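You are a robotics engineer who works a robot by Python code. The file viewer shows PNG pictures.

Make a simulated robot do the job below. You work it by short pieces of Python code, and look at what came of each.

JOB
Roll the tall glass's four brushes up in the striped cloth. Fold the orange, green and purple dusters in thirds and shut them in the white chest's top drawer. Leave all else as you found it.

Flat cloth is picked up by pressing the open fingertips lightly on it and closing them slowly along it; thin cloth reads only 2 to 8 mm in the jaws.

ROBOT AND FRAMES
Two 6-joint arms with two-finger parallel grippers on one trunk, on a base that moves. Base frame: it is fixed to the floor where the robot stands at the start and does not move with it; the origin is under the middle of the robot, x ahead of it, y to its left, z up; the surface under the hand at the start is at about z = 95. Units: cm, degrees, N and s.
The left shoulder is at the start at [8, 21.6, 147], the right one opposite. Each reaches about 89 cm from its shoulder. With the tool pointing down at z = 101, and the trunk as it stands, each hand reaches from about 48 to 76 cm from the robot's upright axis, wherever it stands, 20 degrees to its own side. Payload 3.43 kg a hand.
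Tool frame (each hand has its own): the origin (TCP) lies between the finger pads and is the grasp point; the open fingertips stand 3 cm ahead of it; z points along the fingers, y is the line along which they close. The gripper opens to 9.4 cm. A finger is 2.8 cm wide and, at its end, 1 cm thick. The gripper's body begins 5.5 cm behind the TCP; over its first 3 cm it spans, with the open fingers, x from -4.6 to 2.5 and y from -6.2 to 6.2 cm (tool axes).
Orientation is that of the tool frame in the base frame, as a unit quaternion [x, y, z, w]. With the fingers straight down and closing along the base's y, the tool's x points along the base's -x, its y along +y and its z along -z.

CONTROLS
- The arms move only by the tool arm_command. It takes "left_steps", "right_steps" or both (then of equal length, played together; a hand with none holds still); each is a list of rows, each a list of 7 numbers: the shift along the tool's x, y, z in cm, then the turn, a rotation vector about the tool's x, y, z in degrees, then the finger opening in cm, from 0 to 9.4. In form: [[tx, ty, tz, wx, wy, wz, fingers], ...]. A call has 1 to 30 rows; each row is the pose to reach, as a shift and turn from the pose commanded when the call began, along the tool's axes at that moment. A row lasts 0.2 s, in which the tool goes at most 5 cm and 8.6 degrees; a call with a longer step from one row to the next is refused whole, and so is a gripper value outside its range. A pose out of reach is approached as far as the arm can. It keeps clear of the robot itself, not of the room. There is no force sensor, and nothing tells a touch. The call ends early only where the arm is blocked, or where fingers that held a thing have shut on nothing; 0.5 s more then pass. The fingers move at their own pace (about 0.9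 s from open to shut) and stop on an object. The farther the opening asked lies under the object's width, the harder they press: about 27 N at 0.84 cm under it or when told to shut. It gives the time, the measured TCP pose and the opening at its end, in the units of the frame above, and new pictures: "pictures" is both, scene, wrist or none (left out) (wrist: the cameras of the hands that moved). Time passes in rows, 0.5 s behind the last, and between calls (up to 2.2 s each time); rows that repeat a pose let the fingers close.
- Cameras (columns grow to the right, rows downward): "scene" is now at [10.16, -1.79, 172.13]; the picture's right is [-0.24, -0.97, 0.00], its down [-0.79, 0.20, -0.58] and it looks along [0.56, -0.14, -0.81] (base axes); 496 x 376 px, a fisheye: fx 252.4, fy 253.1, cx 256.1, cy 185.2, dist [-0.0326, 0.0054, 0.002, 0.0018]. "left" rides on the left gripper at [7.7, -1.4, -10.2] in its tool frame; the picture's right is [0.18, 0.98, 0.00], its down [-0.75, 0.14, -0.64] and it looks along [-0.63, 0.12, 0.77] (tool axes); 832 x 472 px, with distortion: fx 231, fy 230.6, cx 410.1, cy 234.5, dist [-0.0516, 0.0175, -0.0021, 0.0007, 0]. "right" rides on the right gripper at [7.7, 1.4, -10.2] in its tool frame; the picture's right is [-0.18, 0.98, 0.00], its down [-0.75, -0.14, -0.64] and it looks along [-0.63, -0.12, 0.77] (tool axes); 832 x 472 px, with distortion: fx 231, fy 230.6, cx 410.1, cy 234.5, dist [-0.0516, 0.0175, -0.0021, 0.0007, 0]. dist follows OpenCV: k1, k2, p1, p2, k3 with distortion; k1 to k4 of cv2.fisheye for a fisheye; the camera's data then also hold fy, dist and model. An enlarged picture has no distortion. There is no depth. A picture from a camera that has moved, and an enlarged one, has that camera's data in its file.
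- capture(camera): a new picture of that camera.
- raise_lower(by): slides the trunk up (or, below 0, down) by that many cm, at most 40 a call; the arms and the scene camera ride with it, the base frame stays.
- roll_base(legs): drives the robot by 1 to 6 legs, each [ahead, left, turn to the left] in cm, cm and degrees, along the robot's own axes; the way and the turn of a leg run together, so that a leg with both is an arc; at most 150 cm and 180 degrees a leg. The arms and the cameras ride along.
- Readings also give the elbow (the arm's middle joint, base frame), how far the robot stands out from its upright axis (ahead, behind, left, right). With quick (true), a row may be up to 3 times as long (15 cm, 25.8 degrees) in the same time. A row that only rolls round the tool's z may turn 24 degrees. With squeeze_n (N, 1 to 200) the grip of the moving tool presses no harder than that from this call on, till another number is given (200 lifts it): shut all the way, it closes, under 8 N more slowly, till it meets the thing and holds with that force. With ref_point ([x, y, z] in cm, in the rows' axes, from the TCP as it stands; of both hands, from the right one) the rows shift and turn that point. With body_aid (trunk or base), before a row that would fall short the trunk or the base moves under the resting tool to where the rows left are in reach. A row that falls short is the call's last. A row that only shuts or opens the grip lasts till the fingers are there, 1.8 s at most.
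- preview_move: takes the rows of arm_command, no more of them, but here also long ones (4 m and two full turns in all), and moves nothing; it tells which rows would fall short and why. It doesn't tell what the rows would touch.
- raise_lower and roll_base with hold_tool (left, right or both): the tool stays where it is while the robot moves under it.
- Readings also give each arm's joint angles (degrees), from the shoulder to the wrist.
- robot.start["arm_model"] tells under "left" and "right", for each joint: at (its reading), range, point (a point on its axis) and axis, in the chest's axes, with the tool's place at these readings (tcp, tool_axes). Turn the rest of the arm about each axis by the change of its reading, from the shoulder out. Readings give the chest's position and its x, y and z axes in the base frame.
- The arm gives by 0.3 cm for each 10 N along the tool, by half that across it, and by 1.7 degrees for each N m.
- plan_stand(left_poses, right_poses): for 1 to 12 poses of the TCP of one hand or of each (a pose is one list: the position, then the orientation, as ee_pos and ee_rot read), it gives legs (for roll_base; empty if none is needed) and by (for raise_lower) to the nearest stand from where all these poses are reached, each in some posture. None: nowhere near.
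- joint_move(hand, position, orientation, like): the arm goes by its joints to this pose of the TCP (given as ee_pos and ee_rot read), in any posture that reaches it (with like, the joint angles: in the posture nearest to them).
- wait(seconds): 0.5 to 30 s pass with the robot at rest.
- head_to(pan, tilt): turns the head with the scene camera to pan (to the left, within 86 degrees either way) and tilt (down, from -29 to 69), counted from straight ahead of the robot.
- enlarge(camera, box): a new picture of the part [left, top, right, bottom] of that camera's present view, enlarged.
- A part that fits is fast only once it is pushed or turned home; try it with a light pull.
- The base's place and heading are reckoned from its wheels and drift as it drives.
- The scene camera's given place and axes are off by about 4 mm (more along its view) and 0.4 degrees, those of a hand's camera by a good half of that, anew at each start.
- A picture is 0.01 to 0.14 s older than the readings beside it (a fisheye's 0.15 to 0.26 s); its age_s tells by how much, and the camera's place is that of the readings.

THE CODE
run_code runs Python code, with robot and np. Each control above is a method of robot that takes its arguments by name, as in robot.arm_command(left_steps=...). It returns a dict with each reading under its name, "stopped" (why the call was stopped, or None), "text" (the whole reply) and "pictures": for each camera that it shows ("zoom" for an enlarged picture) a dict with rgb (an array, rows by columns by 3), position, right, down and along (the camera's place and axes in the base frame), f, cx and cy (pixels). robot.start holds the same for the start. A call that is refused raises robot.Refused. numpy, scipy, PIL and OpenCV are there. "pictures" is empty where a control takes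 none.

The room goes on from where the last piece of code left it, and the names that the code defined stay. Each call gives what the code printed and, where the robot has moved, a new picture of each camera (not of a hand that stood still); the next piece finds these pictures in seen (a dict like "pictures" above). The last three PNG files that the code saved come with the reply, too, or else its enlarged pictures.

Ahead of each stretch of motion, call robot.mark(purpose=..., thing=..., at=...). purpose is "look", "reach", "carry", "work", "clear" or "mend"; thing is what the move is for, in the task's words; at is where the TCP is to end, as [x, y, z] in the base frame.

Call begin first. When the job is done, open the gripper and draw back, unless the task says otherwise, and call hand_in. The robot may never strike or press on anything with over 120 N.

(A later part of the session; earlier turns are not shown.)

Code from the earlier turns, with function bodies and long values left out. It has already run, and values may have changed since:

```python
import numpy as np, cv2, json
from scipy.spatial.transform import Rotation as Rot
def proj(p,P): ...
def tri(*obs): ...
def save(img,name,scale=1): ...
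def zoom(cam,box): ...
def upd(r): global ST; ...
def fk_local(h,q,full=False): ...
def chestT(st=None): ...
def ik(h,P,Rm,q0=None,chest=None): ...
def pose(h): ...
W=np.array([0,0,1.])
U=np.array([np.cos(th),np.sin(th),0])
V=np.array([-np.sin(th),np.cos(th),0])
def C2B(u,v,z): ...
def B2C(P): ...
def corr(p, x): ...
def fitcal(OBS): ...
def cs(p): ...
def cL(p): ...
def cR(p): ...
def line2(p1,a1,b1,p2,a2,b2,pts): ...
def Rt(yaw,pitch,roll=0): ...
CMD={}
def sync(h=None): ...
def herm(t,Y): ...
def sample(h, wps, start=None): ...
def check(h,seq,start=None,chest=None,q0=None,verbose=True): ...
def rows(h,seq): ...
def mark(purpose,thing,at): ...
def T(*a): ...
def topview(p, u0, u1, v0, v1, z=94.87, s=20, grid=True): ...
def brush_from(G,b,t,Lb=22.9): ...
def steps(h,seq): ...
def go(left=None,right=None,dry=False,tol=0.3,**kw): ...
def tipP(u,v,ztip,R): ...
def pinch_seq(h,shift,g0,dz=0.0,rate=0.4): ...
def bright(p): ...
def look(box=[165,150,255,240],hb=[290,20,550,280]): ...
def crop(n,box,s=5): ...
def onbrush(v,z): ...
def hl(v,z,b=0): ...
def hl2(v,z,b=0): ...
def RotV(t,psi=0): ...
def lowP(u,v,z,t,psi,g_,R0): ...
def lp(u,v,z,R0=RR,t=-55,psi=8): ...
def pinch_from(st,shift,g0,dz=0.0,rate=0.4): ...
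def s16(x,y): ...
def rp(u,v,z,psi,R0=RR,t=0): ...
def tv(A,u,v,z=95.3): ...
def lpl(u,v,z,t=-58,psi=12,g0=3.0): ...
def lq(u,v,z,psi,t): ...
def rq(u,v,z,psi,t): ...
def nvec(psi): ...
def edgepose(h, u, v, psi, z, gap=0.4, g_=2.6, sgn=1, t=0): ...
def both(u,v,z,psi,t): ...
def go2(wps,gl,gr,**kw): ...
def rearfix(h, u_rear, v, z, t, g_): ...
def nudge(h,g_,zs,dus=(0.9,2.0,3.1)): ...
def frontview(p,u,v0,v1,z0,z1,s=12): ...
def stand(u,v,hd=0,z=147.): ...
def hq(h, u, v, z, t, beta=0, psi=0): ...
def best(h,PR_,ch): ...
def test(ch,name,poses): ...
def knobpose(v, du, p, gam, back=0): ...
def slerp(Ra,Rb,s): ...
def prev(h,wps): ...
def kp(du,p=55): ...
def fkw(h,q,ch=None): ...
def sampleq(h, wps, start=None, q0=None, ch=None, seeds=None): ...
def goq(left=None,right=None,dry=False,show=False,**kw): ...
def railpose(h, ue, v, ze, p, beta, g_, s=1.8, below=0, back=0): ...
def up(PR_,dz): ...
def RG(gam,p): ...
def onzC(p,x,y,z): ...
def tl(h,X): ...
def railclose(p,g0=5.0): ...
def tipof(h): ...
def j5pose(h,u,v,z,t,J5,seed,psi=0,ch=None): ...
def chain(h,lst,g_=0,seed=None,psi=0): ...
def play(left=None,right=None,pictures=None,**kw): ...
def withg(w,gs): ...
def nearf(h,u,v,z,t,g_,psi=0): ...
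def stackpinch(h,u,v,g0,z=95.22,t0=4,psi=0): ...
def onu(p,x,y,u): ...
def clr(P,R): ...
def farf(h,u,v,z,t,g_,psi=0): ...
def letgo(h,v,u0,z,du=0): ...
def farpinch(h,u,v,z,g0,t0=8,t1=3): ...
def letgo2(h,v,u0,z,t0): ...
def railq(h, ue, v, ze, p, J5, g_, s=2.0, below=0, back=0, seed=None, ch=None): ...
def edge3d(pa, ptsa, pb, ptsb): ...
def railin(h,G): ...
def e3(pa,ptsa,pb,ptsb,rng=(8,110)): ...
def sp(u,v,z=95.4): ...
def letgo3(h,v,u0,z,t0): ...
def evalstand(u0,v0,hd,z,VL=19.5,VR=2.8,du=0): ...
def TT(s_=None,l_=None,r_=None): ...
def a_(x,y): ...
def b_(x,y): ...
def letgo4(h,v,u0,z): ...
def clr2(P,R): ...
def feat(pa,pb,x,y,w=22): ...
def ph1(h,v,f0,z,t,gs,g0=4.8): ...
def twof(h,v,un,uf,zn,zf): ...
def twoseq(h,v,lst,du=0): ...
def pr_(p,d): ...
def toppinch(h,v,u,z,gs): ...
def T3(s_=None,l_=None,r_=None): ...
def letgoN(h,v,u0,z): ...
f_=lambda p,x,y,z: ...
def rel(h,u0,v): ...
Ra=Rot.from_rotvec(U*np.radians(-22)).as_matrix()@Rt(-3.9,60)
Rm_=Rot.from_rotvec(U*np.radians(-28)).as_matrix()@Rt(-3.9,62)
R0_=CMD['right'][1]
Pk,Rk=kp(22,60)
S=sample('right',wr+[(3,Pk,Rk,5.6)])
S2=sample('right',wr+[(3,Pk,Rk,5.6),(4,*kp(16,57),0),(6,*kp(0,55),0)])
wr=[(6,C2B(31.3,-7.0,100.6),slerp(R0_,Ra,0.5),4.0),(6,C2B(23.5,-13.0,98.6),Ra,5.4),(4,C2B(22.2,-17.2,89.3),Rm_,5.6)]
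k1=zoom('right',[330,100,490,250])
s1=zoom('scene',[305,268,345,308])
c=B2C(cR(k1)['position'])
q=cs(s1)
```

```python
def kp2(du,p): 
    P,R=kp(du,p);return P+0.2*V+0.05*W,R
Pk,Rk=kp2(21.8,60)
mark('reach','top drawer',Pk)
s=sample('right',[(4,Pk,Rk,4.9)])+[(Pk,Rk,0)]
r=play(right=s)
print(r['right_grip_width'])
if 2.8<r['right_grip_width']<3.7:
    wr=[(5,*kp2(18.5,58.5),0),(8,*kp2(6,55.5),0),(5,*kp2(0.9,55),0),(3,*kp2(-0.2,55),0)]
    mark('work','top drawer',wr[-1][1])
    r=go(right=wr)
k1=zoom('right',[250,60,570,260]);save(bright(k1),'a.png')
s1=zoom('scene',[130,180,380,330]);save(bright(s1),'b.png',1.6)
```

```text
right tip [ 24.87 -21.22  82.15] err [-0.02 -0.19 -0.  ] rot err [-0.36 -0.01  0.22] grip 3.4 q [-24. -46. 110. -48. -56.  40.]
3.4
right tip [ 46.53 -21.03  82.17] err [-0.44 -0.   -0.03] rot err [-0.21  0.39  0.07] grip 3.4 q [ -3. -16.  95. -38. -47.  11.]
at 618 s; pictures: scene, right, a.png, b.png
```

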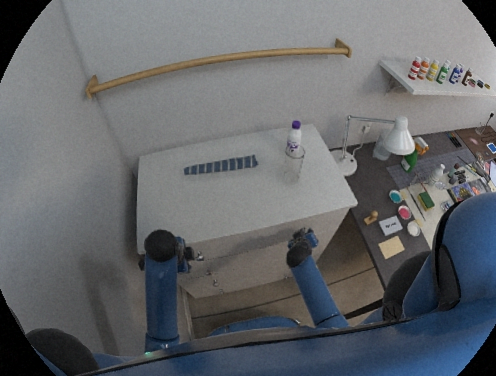

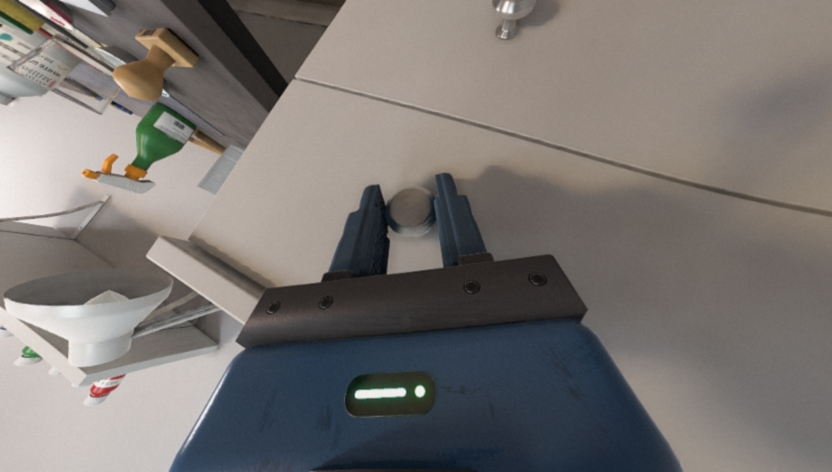

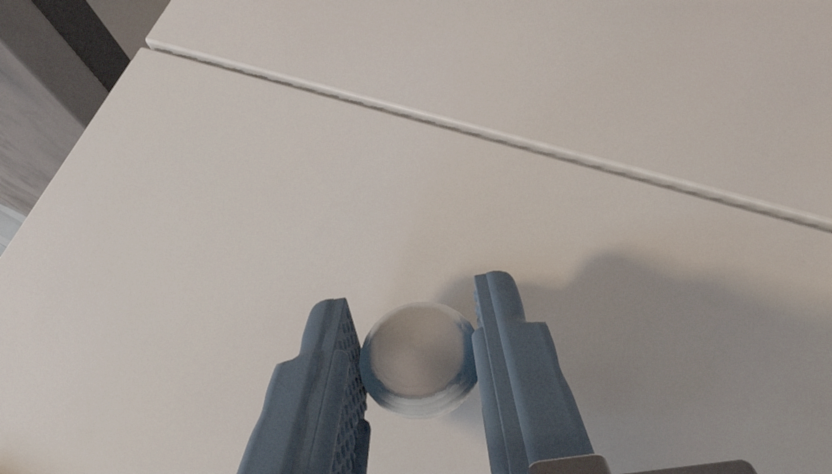

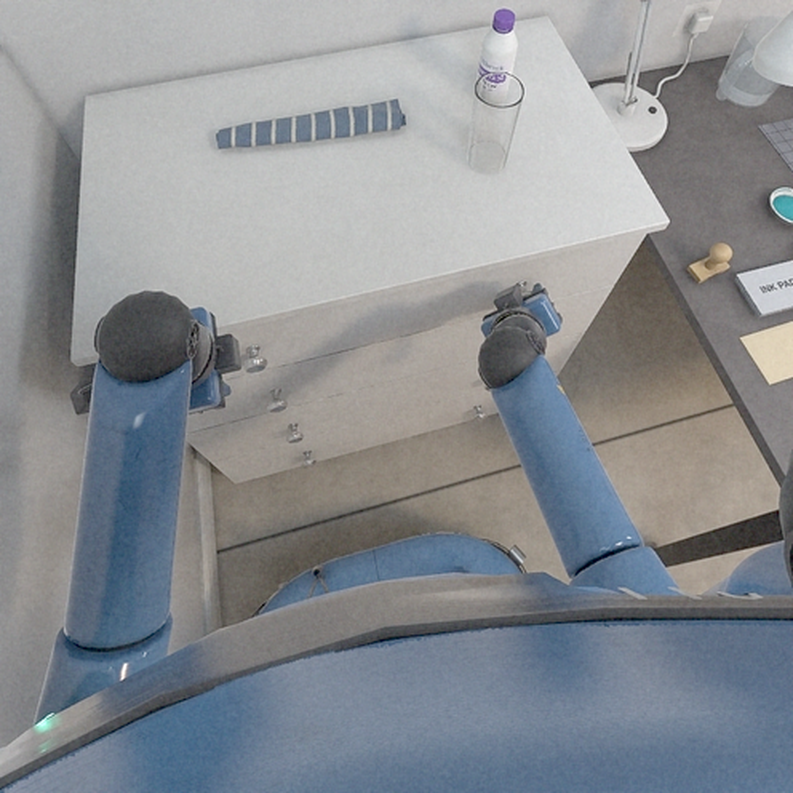

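```python
Pk,Rk,_=CMD['right'];Pl,Rl,gl=CMD['left']
wr=[(4,Pk-5.5*Rk[:,2]-0.5*U,Rk,6.0),(6,C2B(33.5,-15.0,96.0),Rot.from_rotvec(U*np.radians(-22)).as_matrix()@Rt(-3.9,60),7.0)]
wl=[(4,Pl-0.8*U+0.6*W,Rl,4.0),(6,*lq(36.5,23.5,99.0,0,-17),6.0)]
sR=[(Pk,Rk,5.6)]+sample('right',wr,start=(Pk,Rk,5.6));sL=[(Pl,Rl,gl)]+sample('left',wl)
a=check('right',sR);b=check('left',sL)
if a[2]<0.3 and b[2]<0.3 and max(a[0],b[0])<4.9 and max(a[1],b[1])<8.5:
    mark('clear','top drawer',wr[-1][1])
    r=play(left=sL,right=sR)
    s1=zoom('scene',[130,105,380,330]);save(bright(s1),'b.png',1.7)
    s2=zoom('scene',[175,140,270,190]);save(bright(s2),'a.png',1.7)
```

```text
right n 11 step 2.6 cm 2.5 deg, ik err 0.00, joint step 6 
   qmin [-16. -35.   0.  94. -38. -72.  11.] qmax [ -3. -16.   0. 131. -28. -47.  14.] end [-16. -35.   0. 131. -28. -72.  13.] 
   elbow end [ -9. -16. 113.] min z elbow/wrist 109.0 99.0
left n 11 step 0.8 cm 1.7 deg, ik err 0.00, joint step 2 
   qmin [ -19.  -19.    0.  127.   -5. -109.  -74.] qmax [ -17.   -9.    0.  138.   -2. -103.  -73.] end [ -19.  -19.    0.  138.   -5. -103.  -73.] 
   elbow end [  4.  33. 109.] min z elbow/wrist 108.0 120.0
left tip [36.56 23.15 98.98] err [ 0.04 -0.33 -0.02] rot err [-0.31 -0.03  0.07] grip 6.03 q [ -20.  -19.  138.   -4. -103.  -72.]
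right tip [ 34.92 -16.16  93.6 ] err [-0.09 -0.19  0.01] rot err [-0.05 -0.03  0.1 ] grip 6.99 q [-15. -35. 131. -28. -72.  12.]
at 621 s; pictures: scene, right, left, b.png, a.png
```

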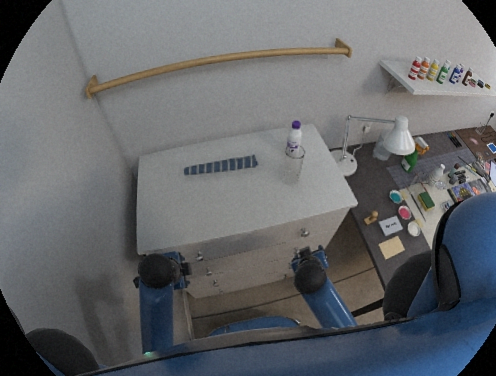

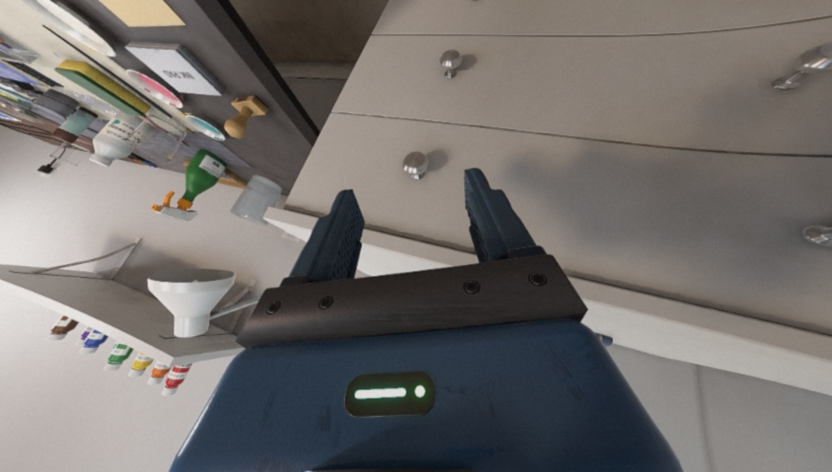

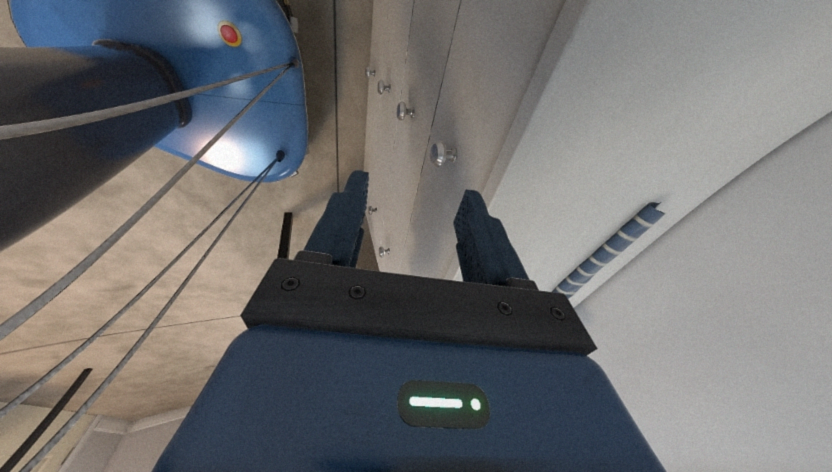

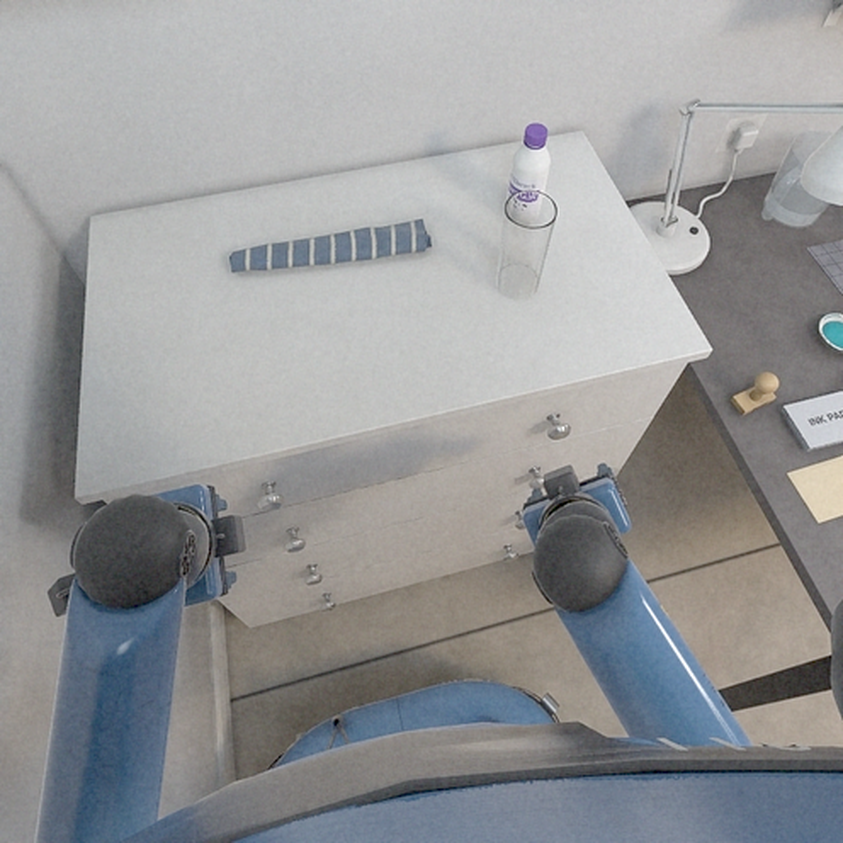

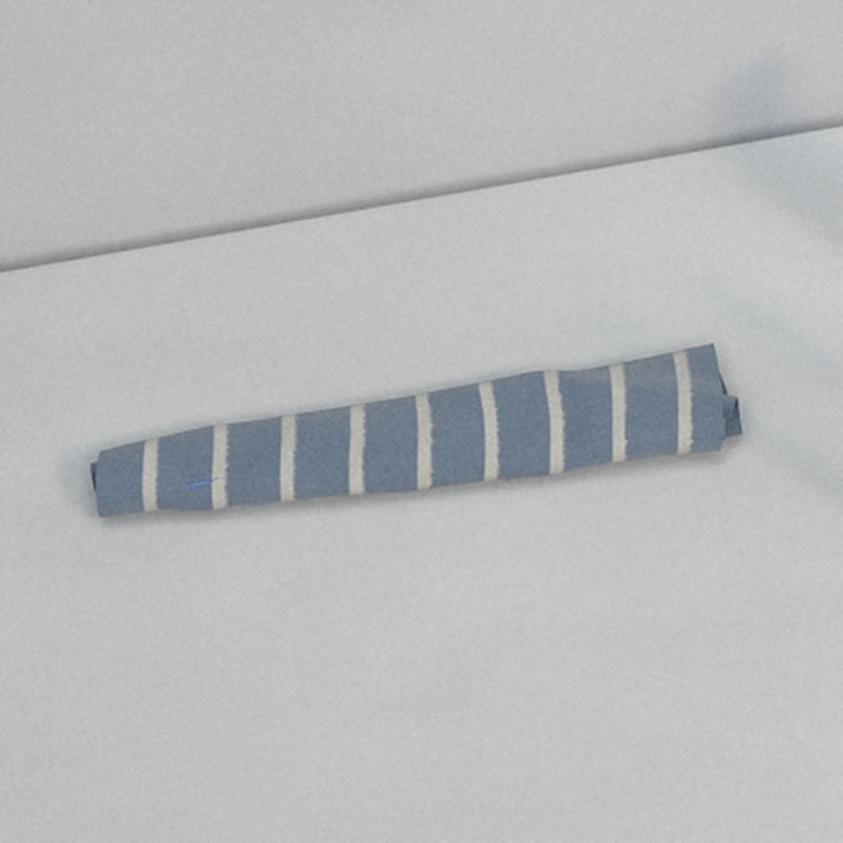

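```python
k1=zoom('right',[270,20,510,200]);save(bright(k1),'a.png')
```

```text
at 621 s; pictures: a.png
```

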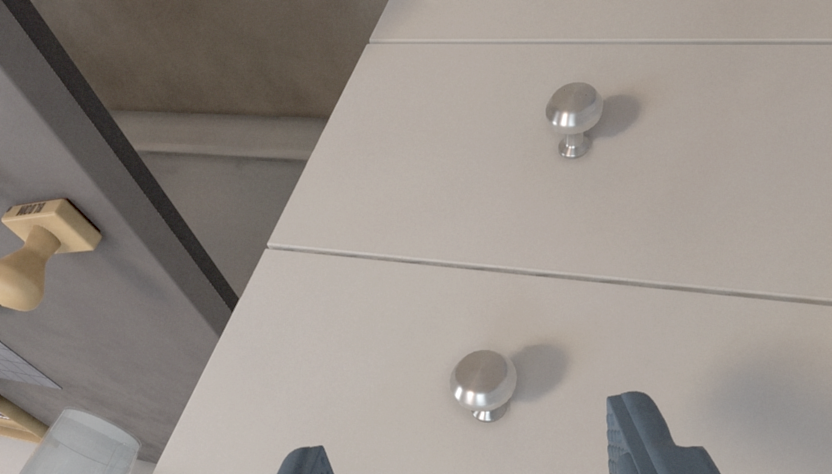

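Request:
hand_in()

```text
Handed in.
```

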